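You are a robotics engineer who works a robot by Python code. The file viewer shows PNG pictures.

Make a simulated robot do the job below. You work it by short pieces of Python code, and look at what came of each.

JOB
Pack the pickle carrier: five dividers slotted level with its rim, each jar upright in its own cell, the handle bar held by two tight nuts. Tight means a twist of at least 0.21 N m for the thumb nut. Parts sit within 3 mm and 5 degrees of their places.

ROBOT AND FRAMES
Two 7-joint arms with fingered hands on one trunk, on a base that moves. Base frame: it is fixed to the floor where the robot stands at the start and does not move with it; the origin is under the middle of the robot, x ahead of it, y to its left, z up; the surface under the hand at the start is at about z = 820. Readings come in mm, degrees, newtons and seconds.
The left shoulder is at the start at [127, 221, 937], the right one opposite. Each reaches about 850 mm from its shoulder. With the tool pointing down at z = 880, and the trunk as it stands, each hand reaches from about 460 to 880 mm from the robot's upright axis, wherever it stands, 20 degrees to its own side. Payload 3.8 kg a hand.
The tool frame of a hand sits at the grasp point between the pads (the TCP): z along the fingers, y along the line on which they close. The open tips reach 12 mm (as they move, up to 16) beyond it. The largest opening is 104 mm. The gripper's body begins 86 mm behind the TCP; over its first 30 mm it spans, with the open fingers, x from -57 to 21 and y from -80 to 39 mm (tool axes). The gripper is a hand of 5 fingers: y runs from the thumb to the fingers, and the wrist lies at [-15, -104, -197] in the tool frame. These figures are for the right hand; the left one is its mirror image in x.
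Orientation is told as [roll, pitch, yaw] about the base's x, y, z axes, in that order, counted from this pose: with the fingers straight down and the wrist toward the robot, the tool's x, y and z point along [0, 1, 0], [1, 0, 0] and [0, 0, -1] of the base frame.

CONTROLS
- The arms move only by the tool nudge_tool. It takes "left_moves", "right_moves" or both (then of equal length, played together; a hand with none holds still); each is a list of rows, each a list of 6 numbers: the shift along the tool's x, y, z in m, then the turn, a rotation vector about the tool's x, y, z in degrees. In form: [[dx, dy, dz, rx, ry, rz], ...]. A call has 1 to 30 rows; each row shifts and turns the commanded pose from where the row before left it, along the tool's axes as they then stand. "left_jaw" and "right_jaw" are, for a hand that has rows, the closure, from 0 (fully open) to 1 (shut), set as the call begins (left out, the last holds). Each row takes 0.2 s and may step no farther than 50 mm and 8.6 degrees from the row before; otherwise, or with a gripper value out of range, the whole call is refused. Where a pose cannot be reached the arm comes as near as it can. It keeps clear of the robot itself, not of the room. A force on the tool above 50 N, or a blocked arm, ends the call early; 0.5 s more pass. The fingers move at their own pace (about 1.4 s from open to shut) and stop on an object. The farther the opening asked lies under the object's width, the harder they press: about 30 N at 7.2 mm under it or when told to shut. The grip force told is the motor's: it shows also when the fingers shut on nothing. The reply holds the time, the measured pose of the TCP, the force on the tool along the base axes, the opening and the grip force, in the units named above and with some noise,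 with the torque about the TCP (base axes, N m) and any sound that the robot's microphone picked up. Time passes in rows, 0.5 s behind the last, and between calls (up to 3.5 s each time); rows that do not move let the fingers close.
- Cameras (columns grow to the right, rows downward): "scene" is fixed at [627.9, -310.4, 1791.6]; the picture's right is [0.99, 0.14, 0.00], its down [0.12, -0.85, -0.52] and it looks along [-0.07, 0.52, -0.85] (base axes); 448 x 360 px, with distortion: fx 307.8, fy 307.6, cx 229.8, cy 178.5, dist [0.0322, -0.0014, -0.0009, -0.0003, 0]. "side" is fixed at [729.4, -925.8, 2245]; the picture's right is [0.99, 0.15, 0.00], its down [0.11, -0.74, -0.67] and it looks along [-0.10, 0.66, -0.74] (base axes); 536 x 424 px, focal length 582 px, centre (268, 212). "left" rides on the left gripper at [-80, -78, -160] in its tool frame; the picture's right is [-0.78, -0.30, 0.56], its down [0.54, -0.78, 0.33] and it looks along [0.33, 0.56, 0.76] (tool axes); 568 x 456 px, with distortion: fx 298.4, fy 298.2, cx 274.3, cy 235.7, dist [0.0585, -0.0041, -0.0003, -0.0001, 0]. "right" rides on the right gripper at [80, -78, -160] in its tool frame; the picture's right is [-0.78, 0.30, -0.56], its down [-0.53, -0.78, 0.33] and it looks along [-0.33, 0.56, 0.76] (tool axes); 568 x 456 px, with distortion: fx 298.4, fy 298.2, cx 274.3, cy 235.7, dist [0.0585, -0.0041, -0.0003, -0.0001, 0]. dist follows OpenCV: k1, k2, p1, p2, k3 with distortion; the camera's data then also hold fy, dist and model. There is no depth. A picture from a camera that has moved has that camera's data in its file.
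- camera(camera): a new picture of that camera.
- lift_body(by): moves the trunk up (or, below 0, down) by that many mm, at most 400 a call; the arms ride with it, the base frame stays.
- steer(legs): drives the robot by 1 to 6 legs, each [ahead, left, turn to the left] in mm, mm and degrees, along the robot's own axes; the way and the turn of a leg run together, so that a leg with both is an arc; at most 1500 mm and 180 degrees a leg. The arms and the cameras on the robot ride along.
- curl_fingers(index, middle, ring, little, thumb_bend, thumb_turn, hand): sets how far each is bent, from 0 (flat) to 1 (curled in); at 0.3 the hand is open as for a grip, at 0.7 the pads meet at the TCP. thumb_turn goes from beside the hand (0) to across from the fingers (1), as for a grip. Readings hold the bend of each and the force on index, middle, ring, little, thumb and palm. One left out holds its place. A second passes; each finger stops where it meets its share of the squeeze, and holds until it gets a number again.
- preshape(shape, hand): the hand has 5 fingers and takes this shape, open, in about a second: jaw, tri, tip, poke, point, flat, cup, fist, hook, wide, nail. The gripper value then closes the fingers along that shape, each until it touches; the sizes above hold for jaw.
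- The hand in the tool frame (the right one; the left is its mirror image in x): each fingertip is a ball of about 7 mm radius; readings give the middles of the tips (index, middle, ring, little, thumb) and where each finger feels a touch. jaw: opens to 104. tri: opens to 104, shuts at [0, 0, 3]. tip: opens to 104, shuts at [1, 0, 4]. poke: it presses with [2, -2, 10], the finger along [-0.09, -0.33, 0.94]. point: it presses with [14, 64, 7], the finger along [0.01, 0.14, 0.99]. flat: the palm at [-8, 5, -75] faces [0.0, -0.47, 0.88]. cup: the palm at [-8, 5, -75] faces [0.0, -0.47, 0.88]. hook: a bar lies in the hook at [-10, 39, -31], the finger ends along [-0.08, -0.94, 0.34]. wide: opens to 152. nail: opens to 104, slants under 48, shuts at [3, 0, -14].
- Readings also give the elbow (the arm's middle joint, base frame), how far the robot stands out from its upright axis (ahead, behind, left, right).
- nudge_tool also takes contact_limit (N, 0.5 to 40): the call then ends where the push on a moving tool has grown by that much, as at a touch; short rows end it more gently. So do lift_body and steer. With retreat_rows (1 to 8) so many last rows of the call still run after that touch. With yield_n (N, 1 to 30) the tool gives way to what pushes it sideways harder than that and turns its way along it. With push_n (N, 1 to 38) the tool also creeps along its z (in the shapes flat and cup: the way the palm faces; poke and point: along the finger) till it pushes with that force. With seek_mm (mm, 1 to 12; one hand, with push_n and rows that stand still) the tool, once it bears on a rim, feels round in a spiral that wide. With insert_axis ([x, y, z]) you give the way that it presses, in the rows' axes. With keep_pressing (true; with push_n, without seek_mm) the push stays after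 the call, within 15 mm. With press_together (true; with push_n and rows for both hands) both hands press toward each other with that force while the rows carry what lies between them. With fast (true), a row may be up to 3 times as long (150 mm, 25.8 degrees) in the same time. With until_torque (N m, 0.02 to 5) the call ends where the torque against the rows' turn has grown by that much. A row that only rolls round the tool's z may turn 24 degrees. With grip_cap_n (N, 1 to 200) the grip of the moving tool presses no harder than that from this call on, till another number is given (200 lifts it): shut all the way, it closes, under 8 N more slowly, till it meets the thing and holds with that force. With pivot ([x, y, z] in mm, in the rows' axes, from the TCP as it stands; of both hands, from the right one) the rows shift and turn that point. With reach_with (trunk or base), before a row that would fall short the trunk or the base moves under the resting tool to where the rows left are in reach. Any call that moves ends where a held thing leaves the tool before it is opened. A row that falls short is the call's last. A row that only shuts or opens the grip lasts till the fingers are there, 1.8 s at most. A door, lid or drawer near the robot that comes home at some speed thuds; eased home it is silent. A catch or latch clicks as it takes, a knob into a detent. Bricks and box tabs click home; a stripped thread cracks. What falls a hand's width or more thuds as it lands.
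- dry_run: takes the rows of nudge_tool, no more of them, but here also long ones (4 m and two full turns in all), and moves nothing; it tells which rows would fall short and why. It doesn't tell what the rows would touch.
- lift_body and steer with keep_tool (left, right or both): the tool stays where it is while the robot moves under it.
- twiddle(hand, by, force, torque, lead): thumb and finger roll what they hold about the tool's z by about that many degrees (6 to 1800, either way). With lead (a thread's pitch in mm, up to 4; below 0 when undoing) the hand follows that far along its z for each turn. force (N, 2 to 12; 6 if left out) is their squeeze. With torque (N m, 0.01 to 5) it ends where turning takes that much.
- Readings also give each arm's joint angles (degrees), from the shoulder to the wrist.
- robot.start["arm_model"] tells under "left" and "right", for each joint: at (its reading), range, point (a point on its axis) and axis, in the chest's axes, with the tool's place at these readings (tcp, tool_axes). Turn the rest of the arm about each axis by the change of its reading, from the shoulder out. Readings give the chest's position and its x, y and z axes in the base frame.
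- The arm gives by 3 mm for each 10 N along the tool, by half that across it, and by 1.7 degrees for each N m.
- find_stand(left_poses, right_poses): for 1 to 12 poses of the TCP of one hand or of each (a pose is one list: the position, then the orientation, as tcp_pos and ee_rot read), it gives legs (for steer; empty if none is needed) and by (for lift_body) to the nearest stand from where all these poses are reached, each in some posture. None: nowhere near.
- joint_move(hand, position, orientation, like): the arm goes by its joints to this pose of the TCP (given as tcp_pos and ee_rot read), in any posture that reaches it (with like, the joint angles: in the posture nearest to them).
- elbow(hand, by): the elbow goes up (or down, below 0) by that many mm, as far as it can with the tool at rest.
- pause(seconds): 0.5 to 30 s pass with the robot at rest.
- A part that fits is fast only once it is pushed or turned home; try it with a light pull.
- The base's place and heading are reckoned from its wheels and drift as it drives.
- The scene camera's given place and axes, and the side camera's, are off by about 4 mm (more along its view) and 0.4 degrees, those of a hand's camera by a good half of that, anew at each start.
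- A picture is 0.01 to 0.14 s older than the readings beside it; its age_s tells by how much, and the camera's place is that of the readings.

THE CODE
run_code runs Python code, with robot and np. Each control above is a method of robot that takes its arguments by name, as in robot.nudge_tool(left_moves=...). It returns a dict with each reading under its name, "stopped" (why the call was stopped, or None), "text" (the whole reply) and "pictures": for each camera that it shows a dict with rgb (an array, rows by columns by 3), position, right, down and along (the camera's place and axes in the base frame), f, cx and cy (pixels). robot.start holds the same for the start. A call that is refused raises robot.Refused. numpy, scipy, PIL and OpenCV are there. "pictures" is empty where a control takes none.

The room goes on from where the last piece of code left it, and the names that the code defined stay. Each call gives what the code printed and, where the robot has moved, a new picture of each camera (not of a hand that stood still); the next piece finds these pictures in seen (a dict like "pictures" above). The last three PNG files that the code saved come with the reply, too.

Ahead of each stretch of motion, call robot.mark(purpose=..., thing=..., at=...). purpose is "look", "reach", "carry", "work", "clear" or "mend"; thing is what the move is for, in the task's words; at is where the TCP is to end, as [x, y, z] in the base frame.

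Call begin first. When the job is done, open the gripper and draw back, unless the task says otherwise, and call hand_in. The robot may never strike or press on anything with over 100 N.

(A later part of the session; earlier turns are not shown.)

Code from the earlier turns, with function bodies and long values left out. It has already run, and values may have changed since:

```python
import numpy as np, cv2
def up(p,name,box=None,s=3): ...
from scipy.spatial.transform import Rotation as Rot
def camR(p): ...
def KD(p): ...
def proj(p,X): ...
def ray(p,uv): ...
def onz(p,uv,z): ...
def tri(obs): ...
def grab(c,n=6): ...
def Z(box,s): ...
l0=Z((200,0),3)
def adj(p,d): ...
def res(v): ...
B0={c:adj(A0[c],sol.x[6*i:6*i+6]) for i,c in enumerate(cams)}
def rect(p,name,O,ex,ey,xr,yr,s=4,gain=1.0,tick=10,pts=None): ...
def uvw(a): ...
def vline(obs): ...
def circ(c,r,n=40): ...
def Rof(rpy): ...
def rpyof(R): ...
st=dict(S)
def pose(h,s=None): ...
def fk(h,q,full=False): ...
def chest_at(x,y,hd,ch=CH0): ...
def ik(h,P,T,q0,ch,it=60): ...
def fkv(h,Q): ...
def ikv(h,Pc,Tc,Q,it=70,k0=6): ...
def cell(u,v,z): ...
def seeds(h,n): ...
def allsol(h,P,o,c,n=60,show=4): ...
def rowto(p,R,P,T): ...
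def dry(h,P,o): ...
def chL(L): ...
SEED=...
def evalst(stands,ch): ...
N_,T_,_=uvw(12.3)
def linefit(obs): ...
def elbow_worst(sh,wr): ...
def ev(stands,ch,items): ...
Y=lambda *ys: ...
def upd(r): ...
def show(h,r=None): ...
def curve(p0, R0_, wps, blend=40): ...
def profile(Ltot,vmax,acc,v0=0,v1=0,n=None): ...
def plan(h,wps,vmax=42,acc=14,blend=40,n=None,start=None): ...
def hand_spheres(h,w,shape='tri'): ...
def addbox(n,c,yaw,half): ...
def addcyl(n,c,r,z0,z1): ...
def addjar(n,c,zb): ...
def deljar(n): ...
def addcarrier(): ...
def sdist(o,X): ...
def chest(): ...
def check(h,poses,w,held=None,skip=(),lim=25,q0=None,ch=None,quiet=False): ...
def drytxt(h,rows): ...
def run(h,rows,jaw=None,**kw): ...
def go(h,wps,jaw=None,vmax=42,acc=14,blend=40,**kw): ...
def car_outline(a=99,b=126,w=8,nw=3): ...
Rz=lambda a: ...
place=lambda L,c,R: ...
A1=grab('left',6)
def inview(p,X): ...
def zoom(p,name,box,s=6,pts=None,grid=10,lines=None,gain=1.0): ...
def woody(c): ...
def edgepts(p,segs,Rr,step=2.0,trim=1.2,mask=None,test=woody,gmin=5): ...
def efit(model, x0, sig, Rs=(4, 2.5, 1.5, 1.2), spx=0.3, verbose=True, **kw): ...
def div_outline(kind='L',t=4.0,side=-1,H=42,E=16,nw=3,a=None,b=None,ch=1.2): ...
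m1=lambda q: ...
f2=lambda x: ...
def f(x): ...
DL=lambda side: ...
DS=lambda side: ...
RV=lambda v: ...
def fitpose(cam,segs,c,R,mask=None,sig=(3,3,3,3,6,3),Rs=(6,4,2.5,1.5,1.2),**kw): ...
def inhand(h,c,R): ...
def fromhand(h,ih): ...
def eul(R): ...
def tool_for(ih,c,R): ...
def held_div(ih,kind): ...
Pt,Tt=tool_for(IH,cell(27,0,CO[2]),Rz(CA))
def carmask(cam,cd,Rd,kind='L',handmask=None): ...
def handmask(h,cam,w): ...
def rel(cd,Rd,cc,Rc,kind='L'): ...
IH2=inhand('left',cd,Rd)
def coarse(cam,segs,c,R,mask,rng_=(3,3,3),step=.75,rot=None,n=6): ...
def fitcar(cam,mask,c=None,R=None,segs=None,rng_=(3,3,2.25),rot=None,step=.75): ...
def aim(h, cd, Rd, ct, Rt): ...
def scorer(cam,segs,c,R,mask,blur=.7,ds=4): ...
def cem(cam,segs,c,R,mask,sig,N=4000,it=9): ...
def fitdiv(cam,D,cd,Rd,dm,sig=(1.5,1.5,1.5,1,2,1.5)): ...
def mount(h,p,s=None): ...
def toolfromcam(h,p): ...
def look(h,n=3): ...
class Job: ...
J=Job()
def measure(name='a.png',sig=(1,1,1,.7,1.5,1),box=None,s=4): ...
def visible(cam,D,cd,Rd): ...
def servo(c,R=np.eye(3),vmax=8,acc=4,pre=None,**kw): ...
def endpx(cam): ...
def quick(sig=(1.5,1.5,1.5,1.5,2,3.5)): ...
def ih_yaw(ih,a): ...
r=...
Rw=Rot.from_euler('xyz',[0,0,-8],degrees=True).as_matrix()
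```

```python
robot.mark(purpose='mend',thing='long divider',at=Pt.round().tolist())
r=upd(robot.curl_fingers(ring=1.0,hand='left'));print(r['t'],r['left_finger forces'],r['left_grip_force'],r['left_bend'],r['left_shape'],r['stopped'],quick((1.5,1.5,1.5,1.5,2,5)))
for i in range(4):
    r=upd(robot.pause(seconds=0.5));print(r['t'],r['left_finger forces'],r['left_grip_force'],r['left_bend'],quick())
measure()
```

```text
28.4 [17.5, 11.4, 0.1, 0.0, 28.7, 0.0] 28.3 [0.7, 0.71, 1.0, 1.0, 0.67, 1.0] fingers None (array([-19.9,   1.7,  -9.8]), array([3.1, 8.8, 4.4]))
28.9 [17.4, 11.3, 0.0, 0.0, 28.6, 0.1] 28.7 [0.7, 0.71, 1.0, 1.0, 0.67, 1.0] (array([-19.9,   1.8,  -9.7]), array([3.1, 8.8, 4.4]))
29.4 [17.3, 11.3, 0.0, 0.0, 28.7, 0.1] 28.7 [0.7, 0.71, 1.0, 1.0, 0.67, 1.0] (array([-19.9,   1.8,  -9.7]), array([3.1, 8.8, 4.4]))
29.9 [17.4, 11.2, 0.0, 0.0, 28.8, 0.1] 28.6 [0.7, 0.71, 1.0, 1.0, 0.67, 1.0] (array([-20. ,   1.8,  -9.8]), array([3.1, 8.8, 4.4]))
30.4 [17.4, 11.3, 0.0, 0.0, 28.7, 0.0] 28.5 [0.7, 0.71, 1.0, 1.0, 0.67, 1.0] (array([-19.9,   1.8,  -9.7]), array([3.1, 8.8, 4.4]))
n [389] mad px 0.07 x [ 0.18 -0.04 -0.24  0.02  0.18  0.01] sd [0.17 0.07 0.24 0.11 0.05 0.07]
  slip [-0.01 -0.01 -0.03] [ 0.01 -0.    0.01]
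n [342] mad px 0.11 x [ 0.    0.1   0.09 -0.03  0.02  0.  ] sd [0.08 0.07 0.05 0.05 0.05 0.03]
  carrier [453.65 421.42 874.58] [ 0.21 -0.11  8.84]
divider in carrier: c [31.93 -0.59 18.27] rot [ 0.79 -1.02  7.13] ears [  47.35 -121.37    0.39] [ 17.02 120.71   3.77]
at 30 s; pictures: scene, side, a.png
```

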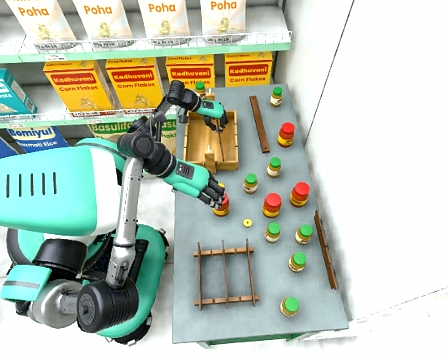

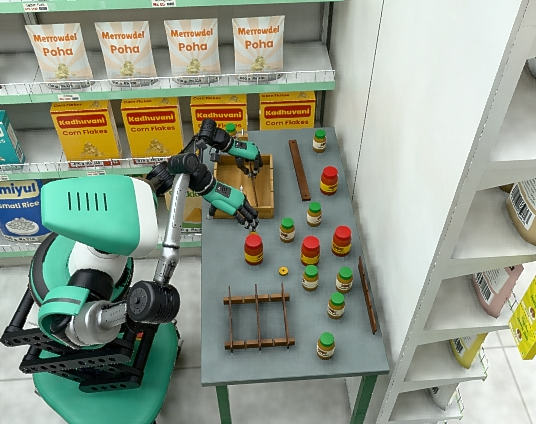

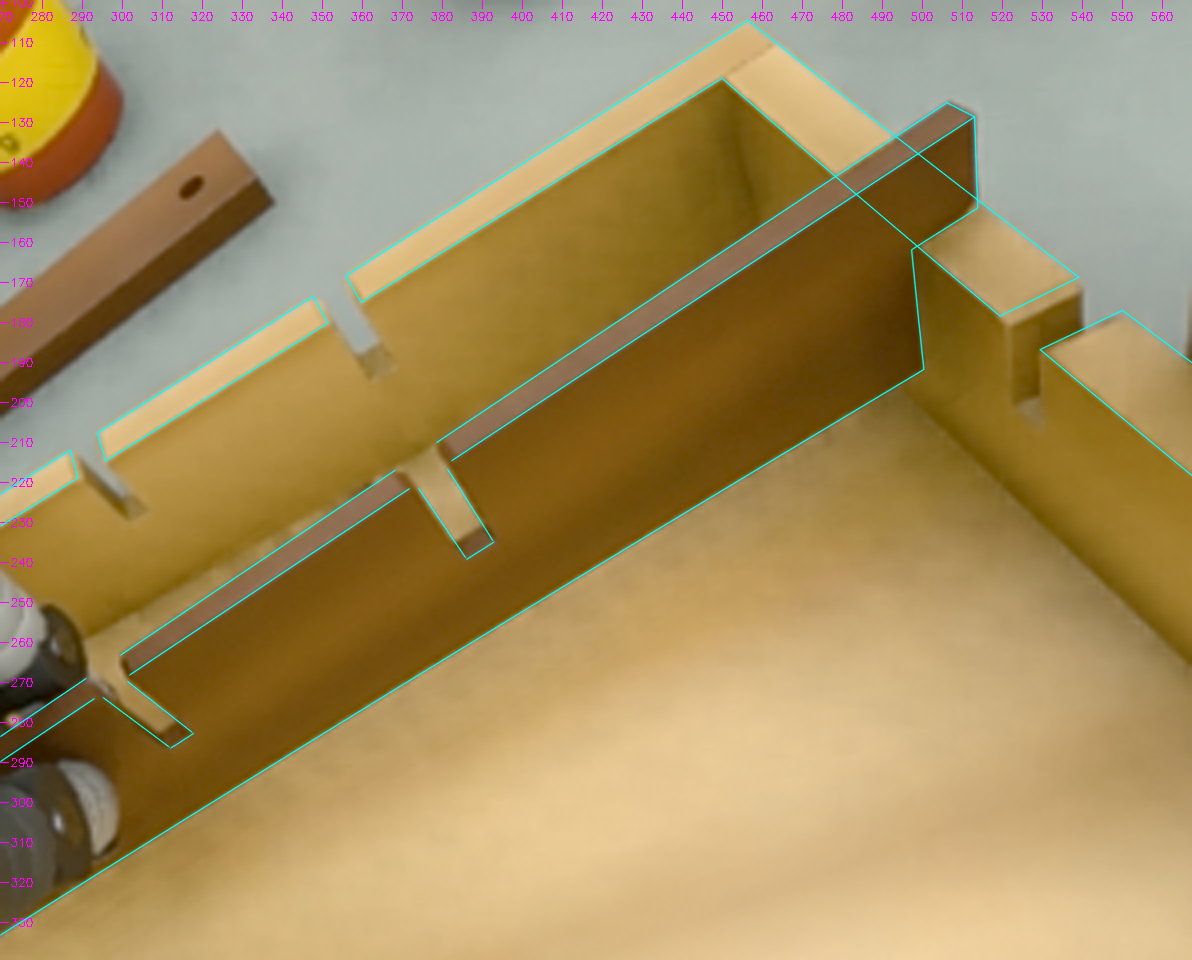

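```python
robot.mark(purpose='carry',thing='long divider',at=Pt.round().tolist())
servo([27,0,18.0],vmax=12,acc=5);measure()
```

```text
left pos [477.5, 443.7, 882.4] rot [-2.2, -9.2, 5.1] F [0.9, -0.5, 0.0] M [0.01, -0.02, 0.0] w 0.0 gf 28.9 ff [17.6, 11.1, 0.1, 0.0, 28.7, 0.1]
   q [28.1, 55.1, 45.2, 125.0, 65.6, -102.0, 12.6] elbow [154.3, 474.5, 786.4] stopped None
n [370] mad px 0.07 x [-0.05  0.01  0.13  0.08  0.15  0.05] sd [0.21 0.06 0.29 0.14 0.06 0.1 ]
  slip [-0.1  -0.03 -0.22] [ 0.23 -0.23  0.75]
n [349] mad px 0.09 x [-0.54  0.4   0.33  0.06 -0.38 -0.04] sd [0.17 0.08 0.05 0.05 0.1  0.05]
  carrier [453.36 419.76 874.9 ] [ 0.27 -0.49  8.8 ]
divider in carrier: c [27.18 -0.37 17.43] rot [0.23 0.09 1.01] ears [  29.32 -122.28    0.75] [ 25.   121.68   1.71]
at 32 s; pictures: scene, left, side, a.png
```

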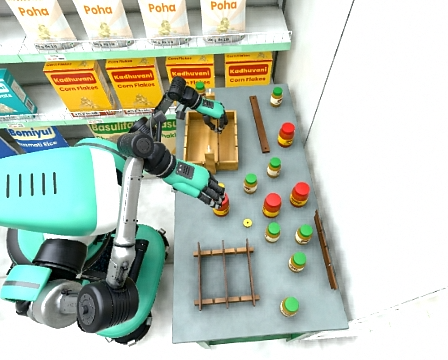

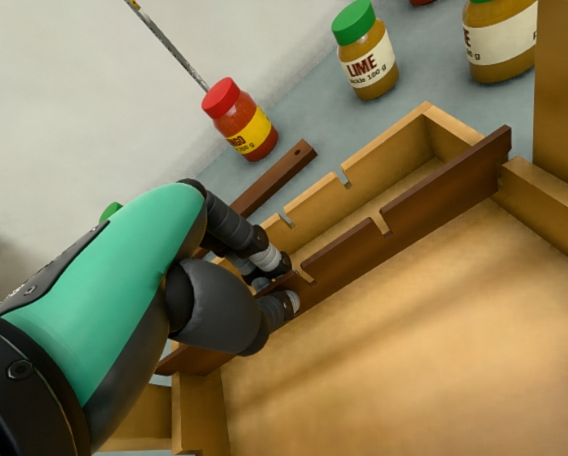

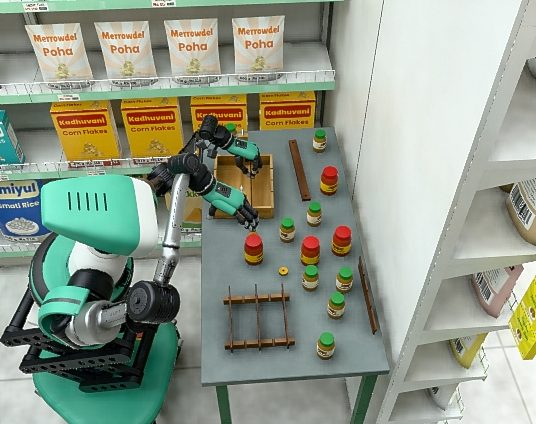

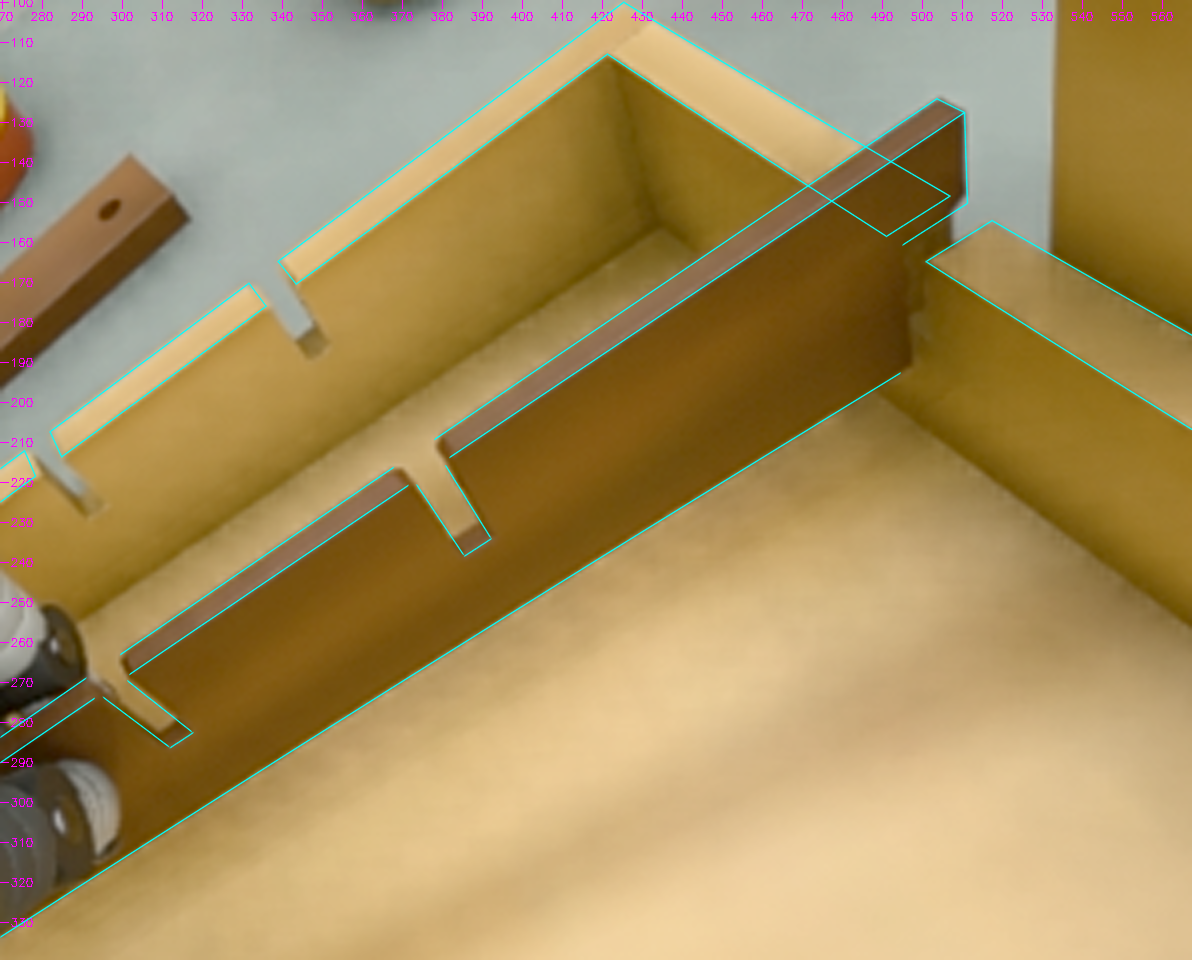

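```python
servo([27,0,17.2]);measure()
ears=[J.c+J.R@[0,s*122,-16.2] for s in (-1,1)]
if max(abs(e[0]-27) for e in ears)<0.8:
    servo([27,0,9],vmax=4,acc=3,contact_limit=4);measure()
```

```text
left pos [477.3, 443.8, 882.8] rot [-2.6, -9.0, 3.9] F [0.1, -0.2, -0.4] M [0.02, -0.02, -0.03] w 0.0 gf 28.4 ff [17.6, 11.2, 0.1, 0.1, 28.8, 0.0]
   q [28.3, 55.0, 45.4, 124.3, 66.6, -102.0, 11.4] elbow [158.5, 473.1, 790.6] stopped None
n [387] mad px 0.06 x [-0.08  0.03  0.1   0.05  0.2   0.05] sd [0.19 0.06 0.27 0.11 0.05 0.08]
  slip [-0.04 -0.23 -0.42] [ 0.17 -0.07  0.13]
n [352] mad px 0.08 x [-1.45 -0.16  0.69 -0.07  0.05  0.32] sd [0.16 0.08 0.04 0.05 0.09 0.05]
  carrier [453.62 421.65 875.6 ] [ 0.2  -0.44  9.13]
divider in carrier: c [26.37 -0.12 18.36] rot [ 0.13  0.09 -0.15] ears [  26.03 -122.08    1.89] [ 26.66 121.92   2.43]
at 33 s; pictures: scene, side, a.png
```

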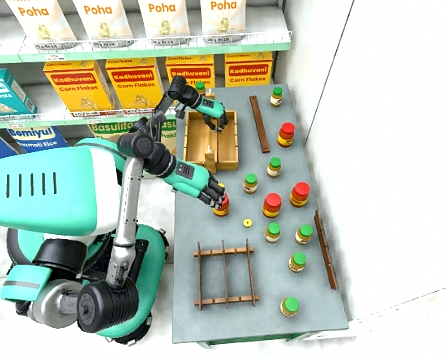

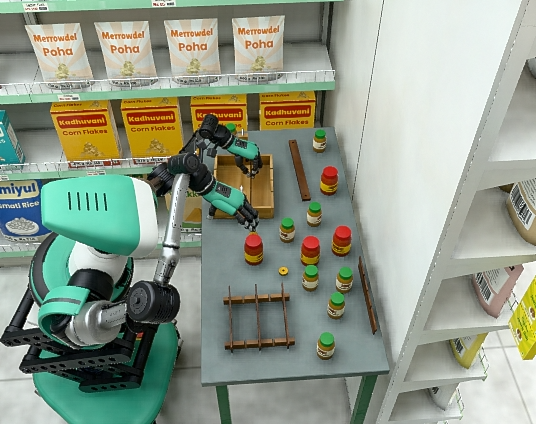

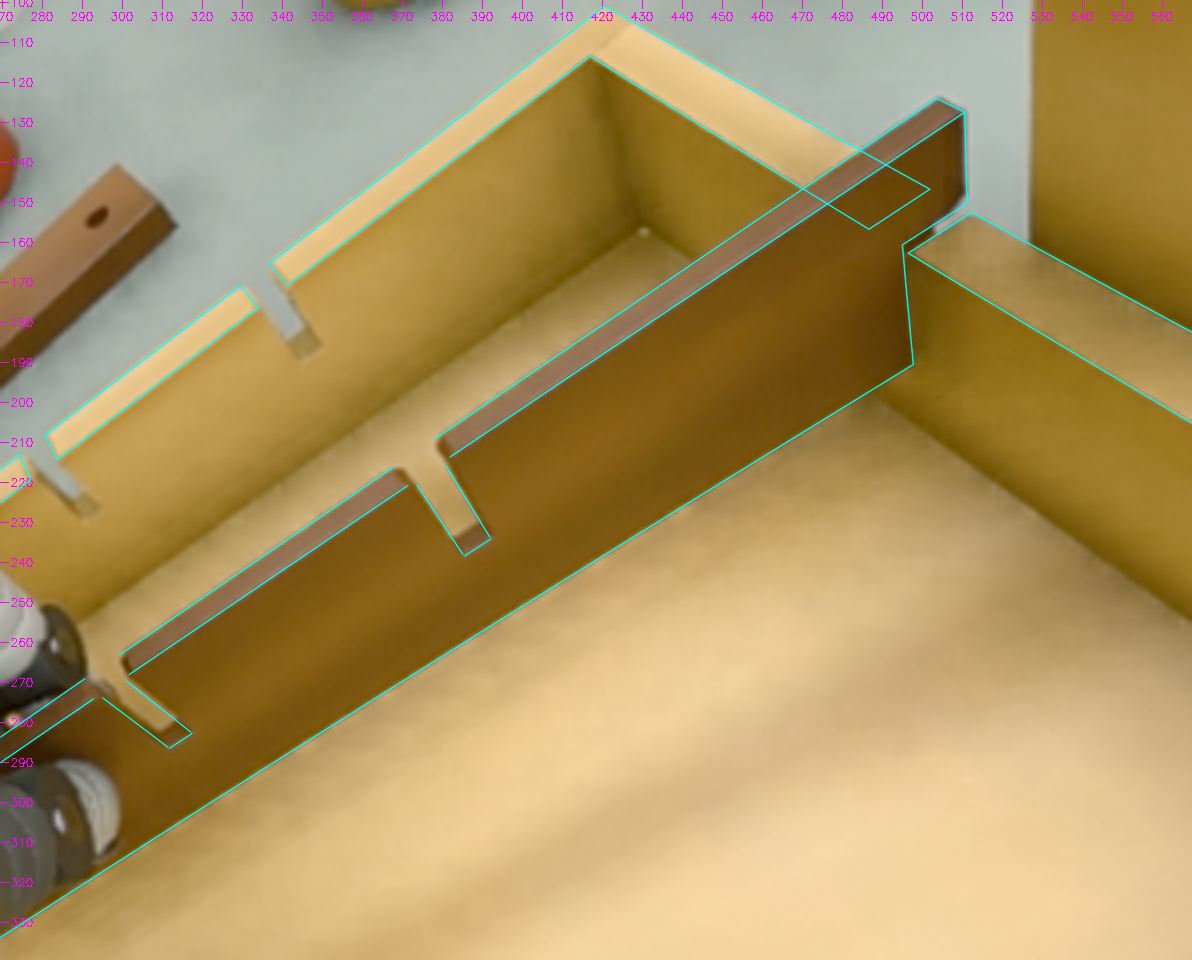

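```python
servo([27,0,8],pre=[27,0,16.5],vmax=3,acc=2,contact_limit=4);measure()
```

```text
left pos [477.9, 444.8, 871.1] rot [-2.4, -9.0, 4.1] F [2.4, 0.2, -0.7] M [-0.01, -0.03, -0.01] w 0.0 gf 29.4 ff [18.2, 11.9, 0.0, 0.1, 28.4, 0.0]
   q [26.9, 53.2, 45.6, 125.1, 65.4, -101.2, 10.5] elbow [154.7, 470.0, 780.2] stopped None
n [360] mad px 0.07 x [-0.38  0.07  0.44  0.14  0.01  0.1 ] sd [0.28 0.06 0.38 0.18 0.07 0.13]
  slip [-0.05  0.2   0.19] [ 0.06  0.25 -0.19]
n [376] mad px 0.11 x [-0.58  0.64  0.63 -0.02  0.02 -0.22] sd [0.17 0.08 0.04 0.05 0.08 0.05]
  carrier [454.25 420.38 875.23] [ 0.18 -0.43  8.91]
divider in carrier: c [27.27 -0.34  6.9 ] rot [ 0.24  0.28 -0.32] ears [  26.51 -122.27   -9.81] [ 27.87 121.72  -8.79]
at 34 s; pictures: scene, left, side, a.png
```

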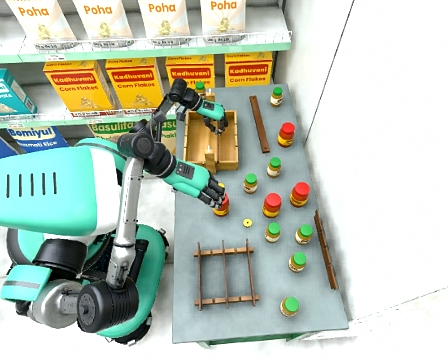

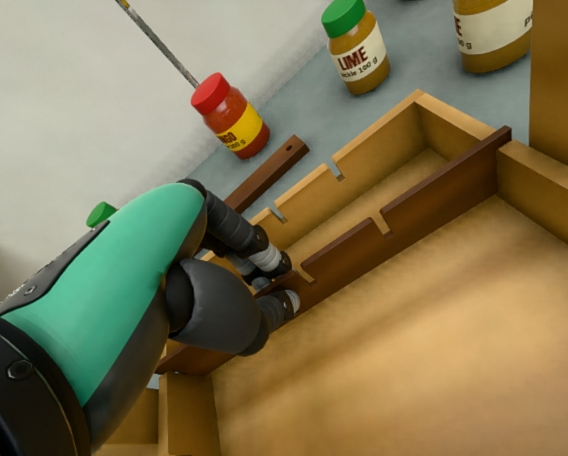

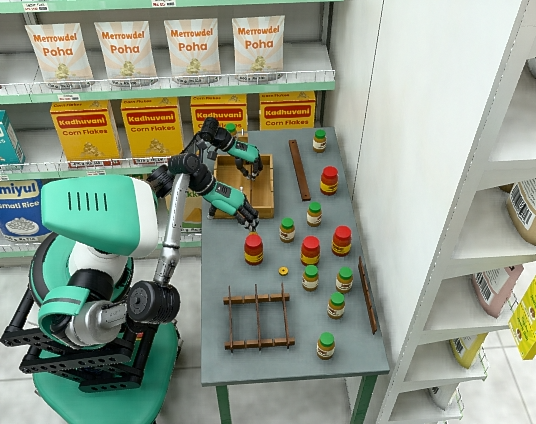

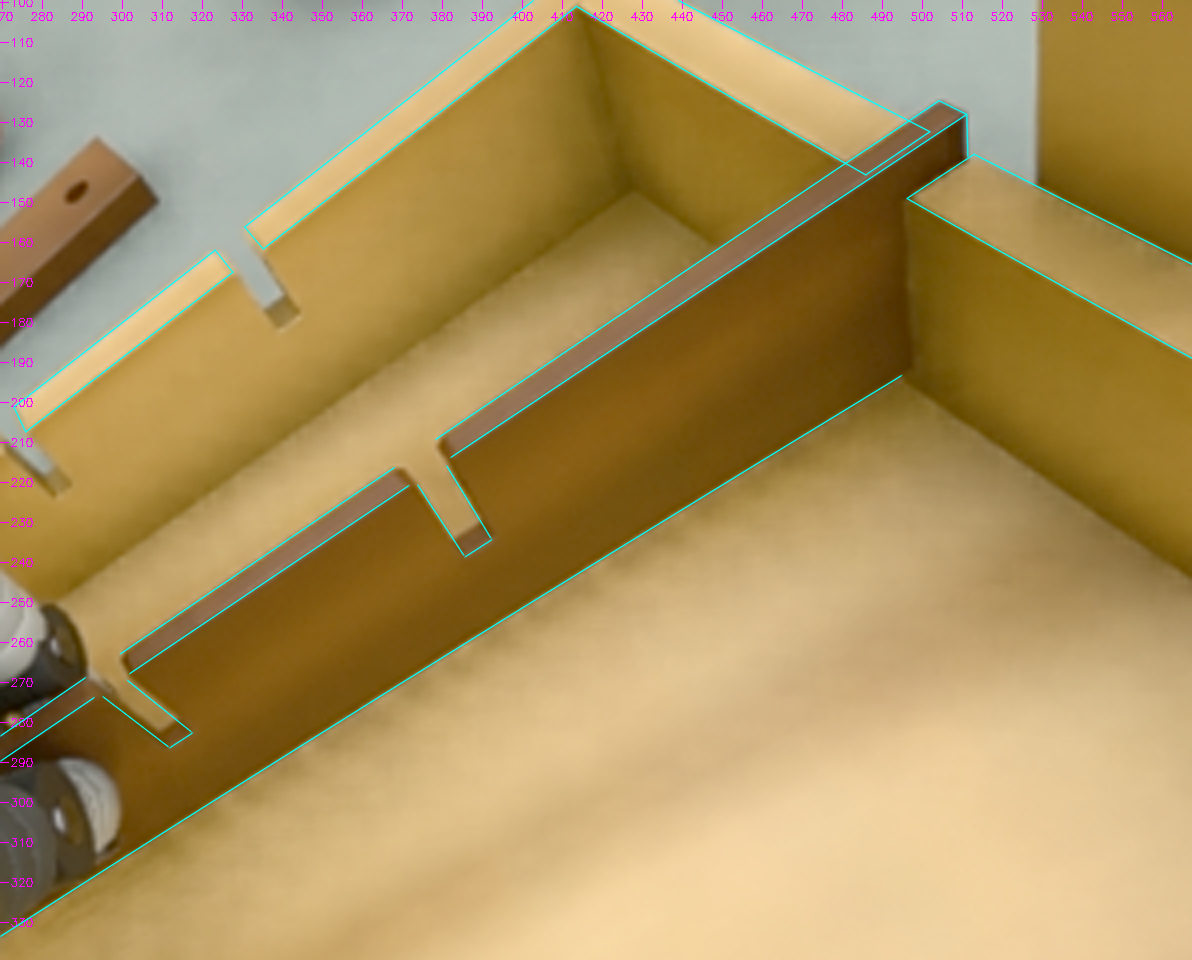

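```python
robot.mark(purpose='work',thing='long divider',at=Pt.round().tolist())
p,T=pose('left');go('left',[(p+[0,0,-9],T)],vmax=3,acc=2,contact_limit=6);show('left');measure()
```

```text
left pos [478.5, 444.4, 862.5] rot [-2.4, -9.1, 4.0] F [-0.3, 0.9, -0.5] M [0.03, -0.01, 0.0] w 0.0 gf 29.5 ff [17.7, 11.3, 0.1, 0.1, 29.2, 0.0]
   q [25.9, 51.8, 45.8, 125.5, 64.5, -100.6, 9.7] elbow [148.5, 465.1, 770.9] stopped None
n [339] mad px 0.06 x [-0.38 -0.02  0.4   0.17  0.05  0.18] sd [0.31 0.07 0.42 0.13 0.09 0.09]
  slip [-0.03  0.13  0.19] [-0.38  0.08  0.05]
n [388] mad px 0.08 x [-0.63 -0.14  0.15  0.1  -0.14  0.17] sd [0.19 0.08 0.04 0.05 0.09 0.05]
  carrier [452.66 419.99 874.37] [ 0.28 -0.56  9.08]
divider in carrier: c [28.12 -0.33 -1.84] rot [-0.22  0.55 -0.41] ears [  27.1  -122.39  -17.58] [ 28.82 121.6  -18.5 ]
at 36 s; pictures: scene, left, side, a.png
```

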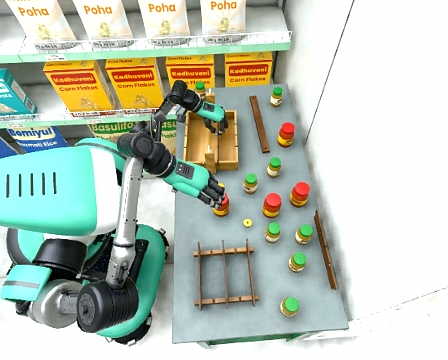

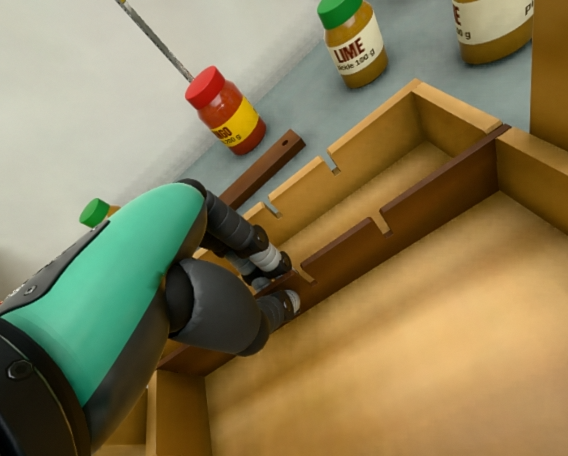

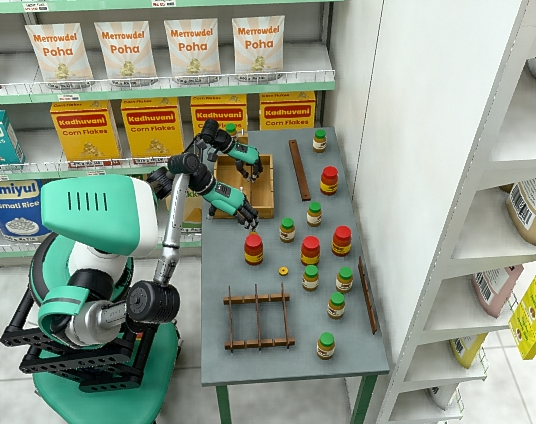

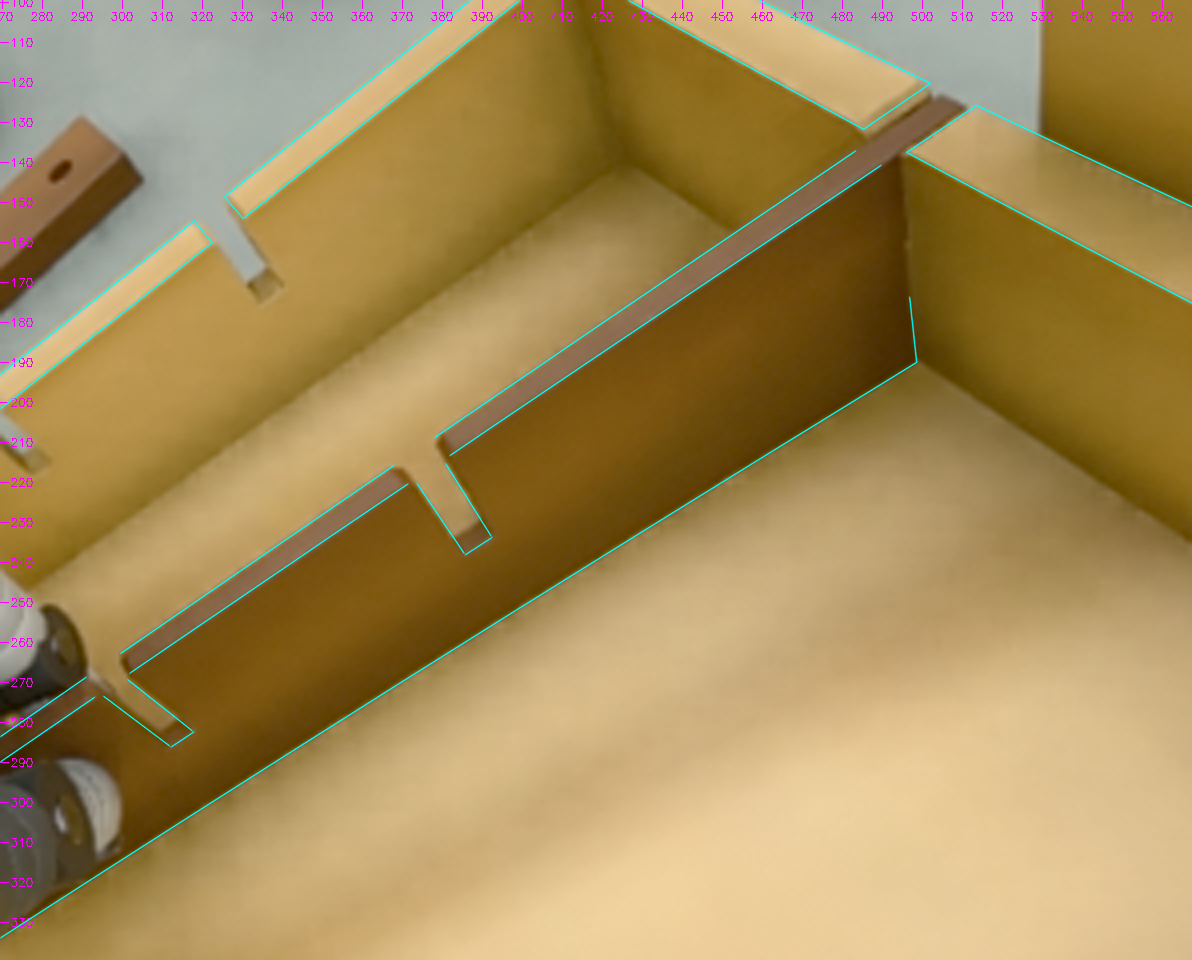

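```python
CO=np.array([454.0,420.8,874.5]);CA=8.9;U,V,W=uvw(CA);addcarrier()
addbox('D+',cell(27,0,CO[2]-22),CA,[2,125,22])
SEED['right']=[[130,30,-80,90,-100,80,-130],[100,50,-50,90,-100,70,-150]]
def cellT(u,v,z,yaw,pitch=-8): return cell(u,v,z),[[0,pitch,yaw]]
I1={'L2':('r',[882,25,852],[[0,-8,12]]),'L2u':('r',[850,30,980],[[0,-8,12]]),'S1':('r',[518,-151,857],[[0,0,12]]),'S1u':('r',[518,-151,960],[[0,0,12]]),'Lin':('r',*cellT(-27,-20,862,12)),'Lup':('r',*cellT(-27,-20,1035,12)),
 'Sa':('r',*cellT(58,54,862,102)),'Sau':('r',*cellT(58,54,1000,102)),'Sb':('r',*cellT(58,-54,862,102)),'Sbu':('r',*cellT(58,-54,1000,102)),'park':('l',[590,600,960],Y(25))}
stands=[(x,y,hd) for x in (-40,-10,20,50) for y in (90,130,170,210) for hd in (12,20,28,36)]
print(list(I1))
for L in (0,80,160,240):
    o1=ev(stands,chL(L),I1);M=np.array([o1[k] for k in I1]).T
    print(L)
    for i in np.argsort(-M.min(1))[:4]: print(stands[i],M[i].round().astype(int))
```

```text
['L2', 'L2u', 'S1', 'S1u', 'Lin', 'Lup', 'Sa', 'Sau', 'Sb', 'Sbu', 'park']
0
(50, 90, 36) [ 24  20 -35  10  15   6 -56 -61 -62 -52  28]
(50, 130, 36) [ 19  15 -39   4  14   4 -52 -52 -66 -49  27]
(50, 170, 36) [ 14  10 -57 -32  12   2 -51 -45 -71 -47  18]
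(50, 130, 28) [ 21  17   2   9  17   7 -66 -69 -73 -62  24]
80
(50, 90, 36) [ 29  25 -83   3  21  13 -75 -72 -84 -69  35]
(50, 90, 28) [ 30  26 -61   2  23  16 -96 -93 -96 -83  32]
(50, 130, 28) [ 25  22 -41   6  22  15 -88 -82 -98 -80  24]
(50, 170, 28) [  19   17  -57    0   19   14  -84  -75 -104  -80    8]
160
(50, 90, 36) [  34   30  -49  -43   24   20 -103  -90 -110  -90   33]
(50, 130, 36) [  29   25 -107  -69   23   19  -96  -83 -115  -92   41]
(50, 130, 28) [  28   26    1    2   25   21 -118 -101 -127 -103   29]
(50, 170, 36) [  22   19 -127  -76   17   18  -94  -79 -125  -96   25]
240
(50, 90, 36) [  38   35    3  -36   27   24 -147 -115 -145 -114   22]
(50, 130, 36) [  33   30    6  -81   26   24 -135 -106 -149 -117   31]
(50, 170, 36) [  25   24    5 -100   24   20 -130 -103 -157 -122   37]
(50, 130, 28) [  27   29    8    3   27   26 -163 -128 -165 -130   40]
at 36 s; pictures: none, as the robot has not moved
```

```python
SEED['right']=[[130,30,-80,90,80,-80,50],[100,50,-50,90,80,-70,20]]
I1['wait']=('r',[720,10,1000],[[0,0,12]])
I1['c2']=('r',cell(0,87,905),Y(9,35));I1['R1']=('r',[533,143,905],Y(0,30));I1['G6']=('r',[773,-144,895],Y(0))
stands=[(x,y,hd) for x in (-40,-10,20,50) for y in (90,130,170,210) for hd in (12,20,28,36)]
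print(list(I1))
for L in (0,80,160,240):
    o1=ev(stands,chL(L),I1);M=np.array([o1[k] for k in I1]).T
    print(L)
    for i in np.argsort(-M.min(1))[:4]: print(stands[i],M[i].round().astype(int))
q0=np.array(st['right_joint angles']);c=chest()
for P in ([720,10,1000],[700,0,1080],[650,0,1100]):
  for q,m,el in allsol('right',P,[0,0,12],c,show=0):
    Q=q0+np.linspace(0,1,21)[:,None]*(q-q0);X=fkv('right',Q)[0]@c[1].T+c[0];d=(X[-1]-X[0]);d/=np.linalg.norm(d)
    dev=np.linalg.norm(np.cross(X-X[0],d),axis=1);print(P,q.round(),round(m),el.round(),'dev',dev.max().round(),'zmin',X[:,2].min().round(),'nmax',(X@N_).max().round(),X[10].round())
```

```text
['L2', 'L2u', 'S1', 'S1u', 'Lin', 'Lup', 'Sa', 'Sau', 'Sb', 'Sbu', 'park', 'wait', 'c2', 'R1', 'G6']
0
(-10, 170, 20) [28 26 16 27 20 11 39 32 47 34 15 22 25 15 36]
(-40, 130, 28) [24 21 16 24 20 11 45 32 47 33 20 20 30 17 35]
(-10, 130, 20) [29 26 11 23 21 12 31 23 48 35 24 22 17 17 35]
(-10, 170, 12) [14 11 17 28 22 14 25 16 45 34 11 26 13 21 38]
80
(-40, 130, 28) [15 24 14 20 24 18 43 35 54 40 21 32 30 15 46]
(-40, 170, 28) [14 23 13 21 23 17 51 43 50 40 28 32 35 13 42]
(-10, 170, 20) [20 28 14 20 24 19 39 34 52 41 15 33 25 13 47]
(-40, 210, 28) [11 21 12 19 17 16 55 42 45 38 22 32 34 12 36]
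160
(-10, 130, 28) [18 35 11 12 25 23 41 40 57 50 30 42 28 12 52]
(-10, 170, 28) [18 35 12 14 24 22 50 48 51 49 32 43 36  9 48]
(20, 170, 20) [22 38 12 13 24 24 38 36 53 50 11 43 24  9 52]
(-10, 210, 28) [16 34 11 12 19 21 58 51 45 47 16 43 38  8 43]
240
(20, 170, 28) [14 40 18 11 24 25 46 48 55 50 32 46 33 10 50]
(50, 170, 20) [18 42 15 10 24 26 35 37 55 52 12 44 22 11 53]
(20, 210, 28) [12 39 19  8 23 20 54 56 49 44 16 47 40  9 45]
(20, 130, 28) [14 40 13  8 25 25 37 40 57 56 33 46 25 14 53]
[720, 10, 1000] [138.   5. -79.  47.  79. -83.  31.] 28 [ 395. -220. 1056.] dev 330.0 zmin 1000.0 nmax 789.0 [ 566.  206. 1370.]
[720, 10, 1000] [ 140.    6.  -84.   47.  -96.   81. -149.] 23 [ 392. -221. 1063.] dev 21.0 zmin 1000.0 nmax 706.0 [ 605.   52. 1053.]
[700, 0, 1080] [145.  -1. -74.  32.  79. -90.  23.] 22 [ 373. -186. 1093.] dev 370.0 zmin 1080.0 nmax 773.0 [ 568.  185. 1433.]
[700, 0, 1080] [ 147.   -1.  -80.   32.  -95.   88. -157.] 15 [ 370. -187. 1098.] dev 23.0 zmin 1080.0 nmax 684.0 [ 596.   50. 1089.]
[700, 0, 1080] [ 133.  -13.  -17.   32.   19. -101.   13.] 10 [ 385. -146. 1054.] dev 448.0 zmin 1080.0 nmax 749.0 [ 509.   99. 1538.]
[650, 0, 1100] [148.   7. -76.  50.  85. -94.  33.] 21 [ 366. -231. 1106.] dev 362.0 zmin 1100.0 nmax 730.0 [ 526.  186. 1431.]
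at 36 s; pictures: none, as the robot has not moved
```

```python
p,T=pose('left')
wps=[(p+[0,0,75],T,45),([590,600,965],[0,0,25])]
rows,ps=plan('left',wps);b,q=check('left',ps,24,skip=('D+',));print(drytxt('left',rows))
robot.mark(purpose='clear',thing='long divider',at=[590,600,965])
r=run('left',[[0]*6],jaw=0.78);show('left');print(st['left_shape'],st['left_fingertips'])
if st['left_grip_width']>12 and min([v[0] for v in b.values()]+[99])>8:
    A6=look('left');zoom(A6,'a.png',(270,70,568,340),4,gain=1.5)
    run('left',rows);show('left')
```

```text
9 rows; q [  5. 113.  33.  66.  97. -73.  14.] elbow [ 192.  484. 1048.] margin (16, 6, 0) err 0.0 near {}
every row is in reach
left pos [477.8, 444.4, 861.9] rot [-2.4, -9.1, 4.0] F [-0.6, -0.3, -0.3] M [0.01, 0.03, 0.03] w 21.9 gf 0.1 ff [0.0, 0.0, 0.0, 0.0, 0.0, 0.1]
   q [25.7, 51.7, 45.9, 125.7, 64.4, -100.6, 9.7] elbow [151.4, 461.6, 771.1] stopped None
tri [[-9.7, 18.3, 3.9], [8.4, 18.5, 3.5], [24.6, -8.3, -55.7], [36.1, -7.8, -61.9], [0.5, -20.5, 3.0]]
left pos [589.4, 602.5, 965.4] rot [-0.5, 0.1, 25.1] F [0.2, 0.2, -0.2] M [-0.01, 0.03, 0.03] w 22.4 gf 0.1 ff [0.0, 0.0, 0.0, 0.1, 0.0, 0.0]
   q [9.3, 115.8, 24.6, 65.7, 102.5, -70.3, 13.2] elbow [188.9, 477.8, 1063.2] stopped None
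at 39 s; pictures: scene, left, side, a.png
```

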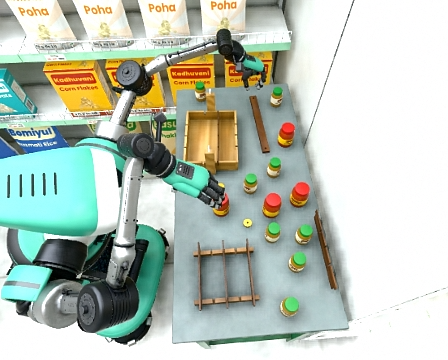

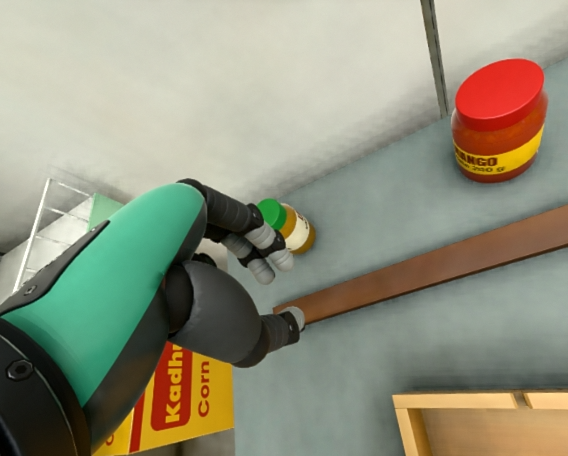

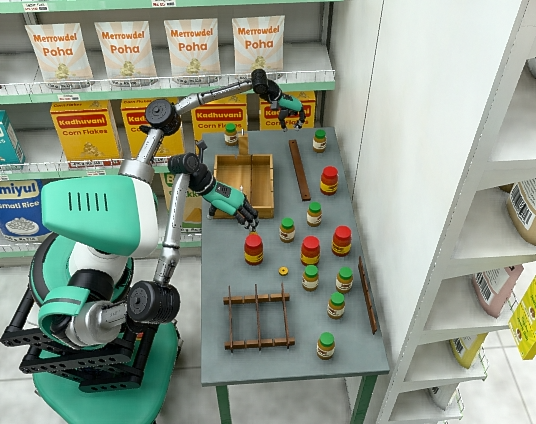

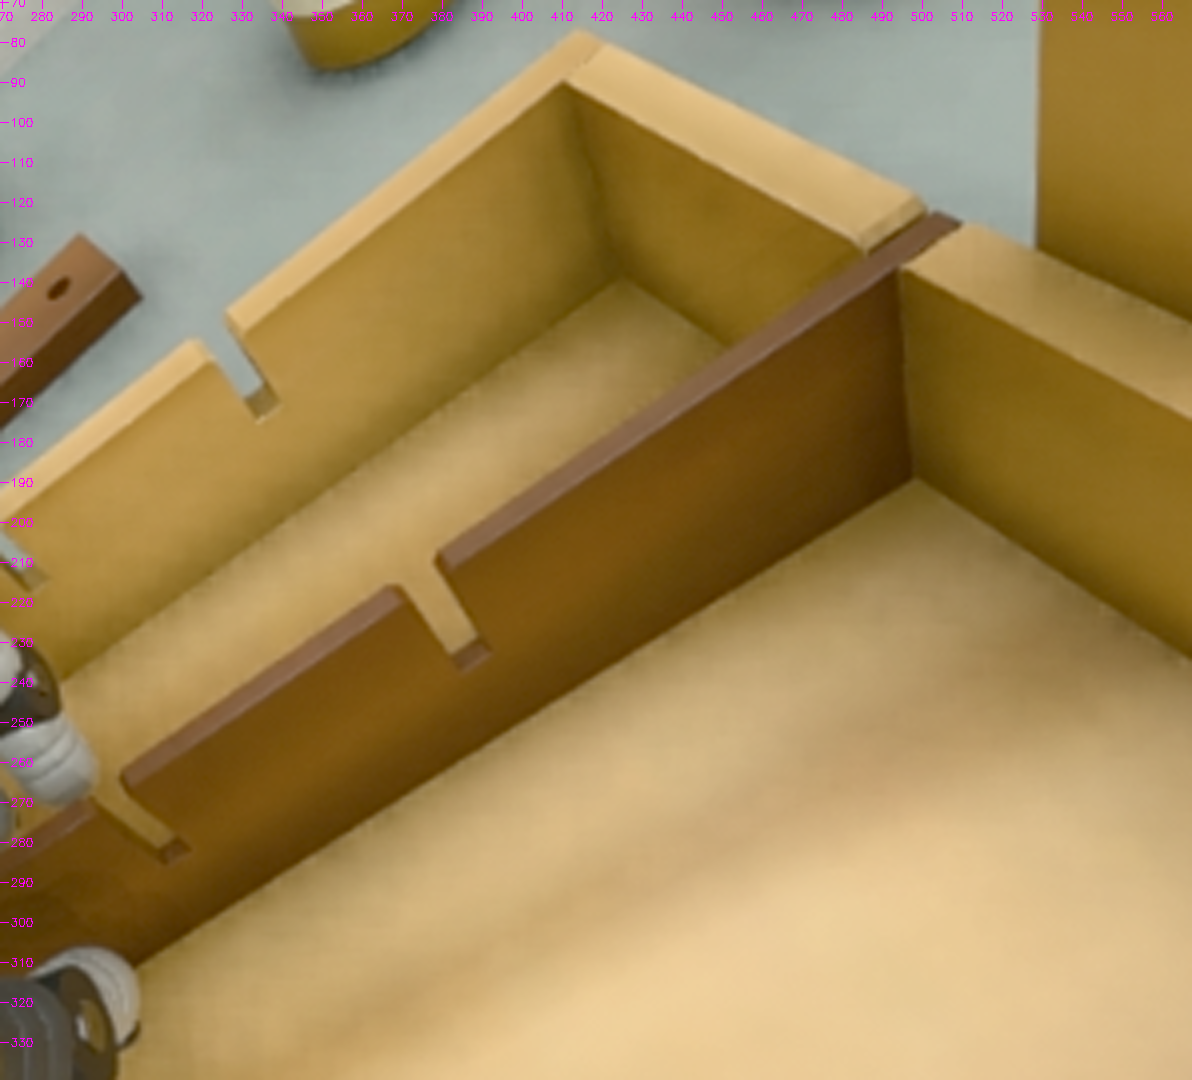

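```python
A7=look('left')
print(vline([(B0['left'],l0(0,338)),(B0['left'],l0(212,524)),(A7,[427.5,2]),(A7,[443,105]),(A1,[319,2]),(A1,[343,62])]))
robot.mark(purpose='reach',thing='long divider',at=[882,25,852])
r=upd(robot.lift_body(by=150,keep_tool='both'));show('left');show('right');print(st['chest position'],st['chest axes'],st['trunk travel left (down, up)'],st['stands out'])
```

```text
(array([824.01, 500.05]), array([ 0.39, -0.37,  0.37, -0.61,  1.64, -1.42]))
left pos [590.2, 602.0, 964.4] rot [-0.4, 0.0, 25.1] F [-1.0, -0.2, -0.1] M [0.05, 0.0, 0.0] w 22.4 gf 0.0 ff [0.0, 0.0, 0.0, 0.1, 0.1, 0.1]
   q [-31.9, 117.3, 22.9, 64.9, 107.6, -43.7, 17.8] elbow [178.9, 475.2, 1208.3] stopped None
right pos [494.9, 51.2, 1099.1] rot [0.0, 0.2, 0.0] F [0.2, 0.4, 0.0] M [-0.01, -0.01, 0.01] w 103.6 gf 0.1 ff [0.0, 0.0, 0.0, 0.0, 0.0, 0.0]
   q [118.1, 16.5, -79.2, 97.1, -107.4, 97.2, -102.2] elbow [330.7, -273.7, 1210.1] stopped None
[21.3, -0.0, 1125.7] [[0.9848, -0.0001, -0.1738], [0.0, 1.0, -0.0002], [0.1738, 0.0002, 0.9848]] [-200.0, 256.0] [641.0, 316.0, 668.0, 338.0]
at 42 s; pictures: scene, side
```

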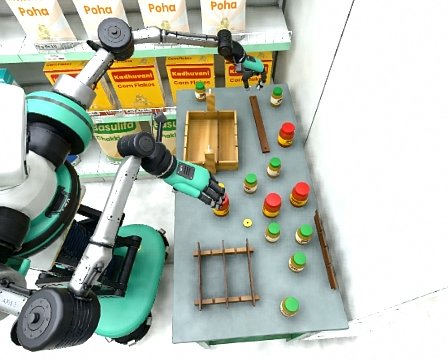

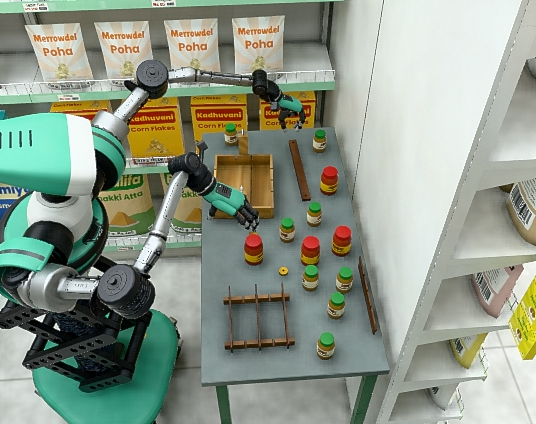

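```python
CHR=(np.array([22.7,0,1125.7]),Rot.from_euler('y',10,degrees=True).as_matrix())
SEED['left']=[[-20,115,40,90,100,-50,20],[0,115,50,110,90,-70,40]]
I1.pop('wait');I1['now']=('r',[495,51,1099],Y(0))
I1['c1']=('r',cell(-60,87,916),Y(25,50));I1['G7']=('l',[688,671,895],Y(12,35));I1['cl']=('l',cell(0,-87,905),Y(9,-15));I1['c4']=('l',cell(-60,-87,916),Y(-5,-30));I1['bar']=('l',[628,551,826],Y(15));I1['baron']=('l',cell(0,0,980),Y(9));I1['G8']=('l',[367,661,895],Y(0,30,60))
stands=[(x,y,hd) for x in (0,20,40,60,80) for y in (110,135,160,185) for hd in (12,17,22,27)]
print(list(I1))
o1=ev(stands,CHR,I1);M=np.array([o1[k] for k in I1]).T
for sl in (slice(0,12),slice(0,-1),slice(0,None)):
    for i in np.argsort(-M[:,sl].min(1))[:5]: print(stands[i],M[i].round().astype(int))
    print()
```

```text
['L2', 'L2u', 'S1', 'S1u', 'Lin', 'Lup', 'Sa', 'Sau', 'Sb', 'Sbu', 'park', 'c2', 'R1', 'G6', 'now', 'c1', 'G7', 'cl', 'c4', 'bar', 'baron', 'G8']
(40, 160, 17) [  17   37   11   10   25   26   29   29   50   49   11   16   13   53    9   20 -123    8    5  -23    0  -19]
(40, 135, 17) [  16   36    9    8   21   23   24   23   45   45   12   11   16   54   11   15 -142   11    8    0    8   -7]
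(60, 160, 17) [ 29  45   8   7  23  26  31  30  51  51   9  16   9  56   6  19 -59  10   1   2  -1 -15]
(60, 160, 12) [ 19  37  10   9  18  22  23  22  43  43   6   9  13  54  10  13   5  10  -1   9  -2 -10]
(40, 110, 17) [  15   35    7    6   19   19   17   17   40   40   12    6   19   56   13   10 -194   15    9    1   16    5]

(60, 135, 12) [18 37  7  6 16 17 16 16 39 38 16  4 16 56 11  8  3 10  0 10  5  2]
(80, 135, 17) [37 51  2  1 17 21 26 26 48 47 16 10  9 53  5 13  0 10  0  6  5  2]
(40, 160, 12) [  1  28  13  13  20  23  21  20  42  41   9  10  17  47  13  14   0  13   1   6  -1 -15]
(60, 160, 12) [ 19  37  10   9  18  22  23  22  43  43   6   9  13  54  10  13   5  10  -1   9  -2 -10]
(80, 160, 17) [ 38  52   5   4  20  25  32  31  49  49   5  15   6  54   3  17   1  10  -1   5  -3 -10]

(60, 135, 12) [18 37  7  6 16 17 16 16 39 38 16  4 16 56 11  8  3 10  0 10  5  2]
(80, 135, 17) [37 51  2  1 17 21 26 26 48 47 16 10  9 53  5 13  0 10  0  6  5  2]
(60, 160, 12) [ 19  37  10   9  18  22  23  22  43  43   6   9  13  54  10  13   5  10  -1   9  -2 -10]
(80, 160, 17) [ 38  52   5   4  20  25  32  31  49  49   5  15   6  54   3  17   1  10  -1   5  -3 -10]
(40, 160, 12) [  1  28  13  13  20  23  21  20  42  41   9  10  17  47  13  14   0  13   1   6  -1 -15]
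at 42 s; pictures: none, as the robot has not moved
```

```python
r=upd(robot.steer(legs=[[62,148,15]],keep_tool='both'));show('left');show('right');print(st['robot x, y, heading'],st['chest position'],st['stands out'],np.array(st['left_elbow'])@T_)
```

```text
left pos [593.9, 597.7, 964.7] rot [-0.2, -0.2, 25.1] F [-0.9, 0.6, -0.3] M [-0.01, 0.02, 0.0] w 22.4 gf 0.1 ff [0.0, 0.0, 0.0, 0.0, 0.0, 0.0]
   q [-33.6, 143.2, 27.4, 88.8, 98.0, -38.4, 53.5] elbow [184.2, 590.5, 1277.7] stopped None
right pos [494.0, 50.1, 1100.1] rot [-0.1, 0.0, 0.0] F [0.1, 0.0, -0.1] M [0.02, -0.02, -0.04] w 103.6 gf 0.1 ff [0.1, 0.1, 0.0, 0.0, 0.0, 0.0]
   q [116.4, 68.0, -69.4, 132.8, -98.0, 104.5, -105.7] elbow [345.5, -263.0, 1167.9] stopped None
[46.4, 152.4, 14.7] [61.5, 158.2, 1125.7] [700.0, 360.0, 462.0, 550.0] 537.7052145521725
at 46 s; pictures: scene, left, side
```

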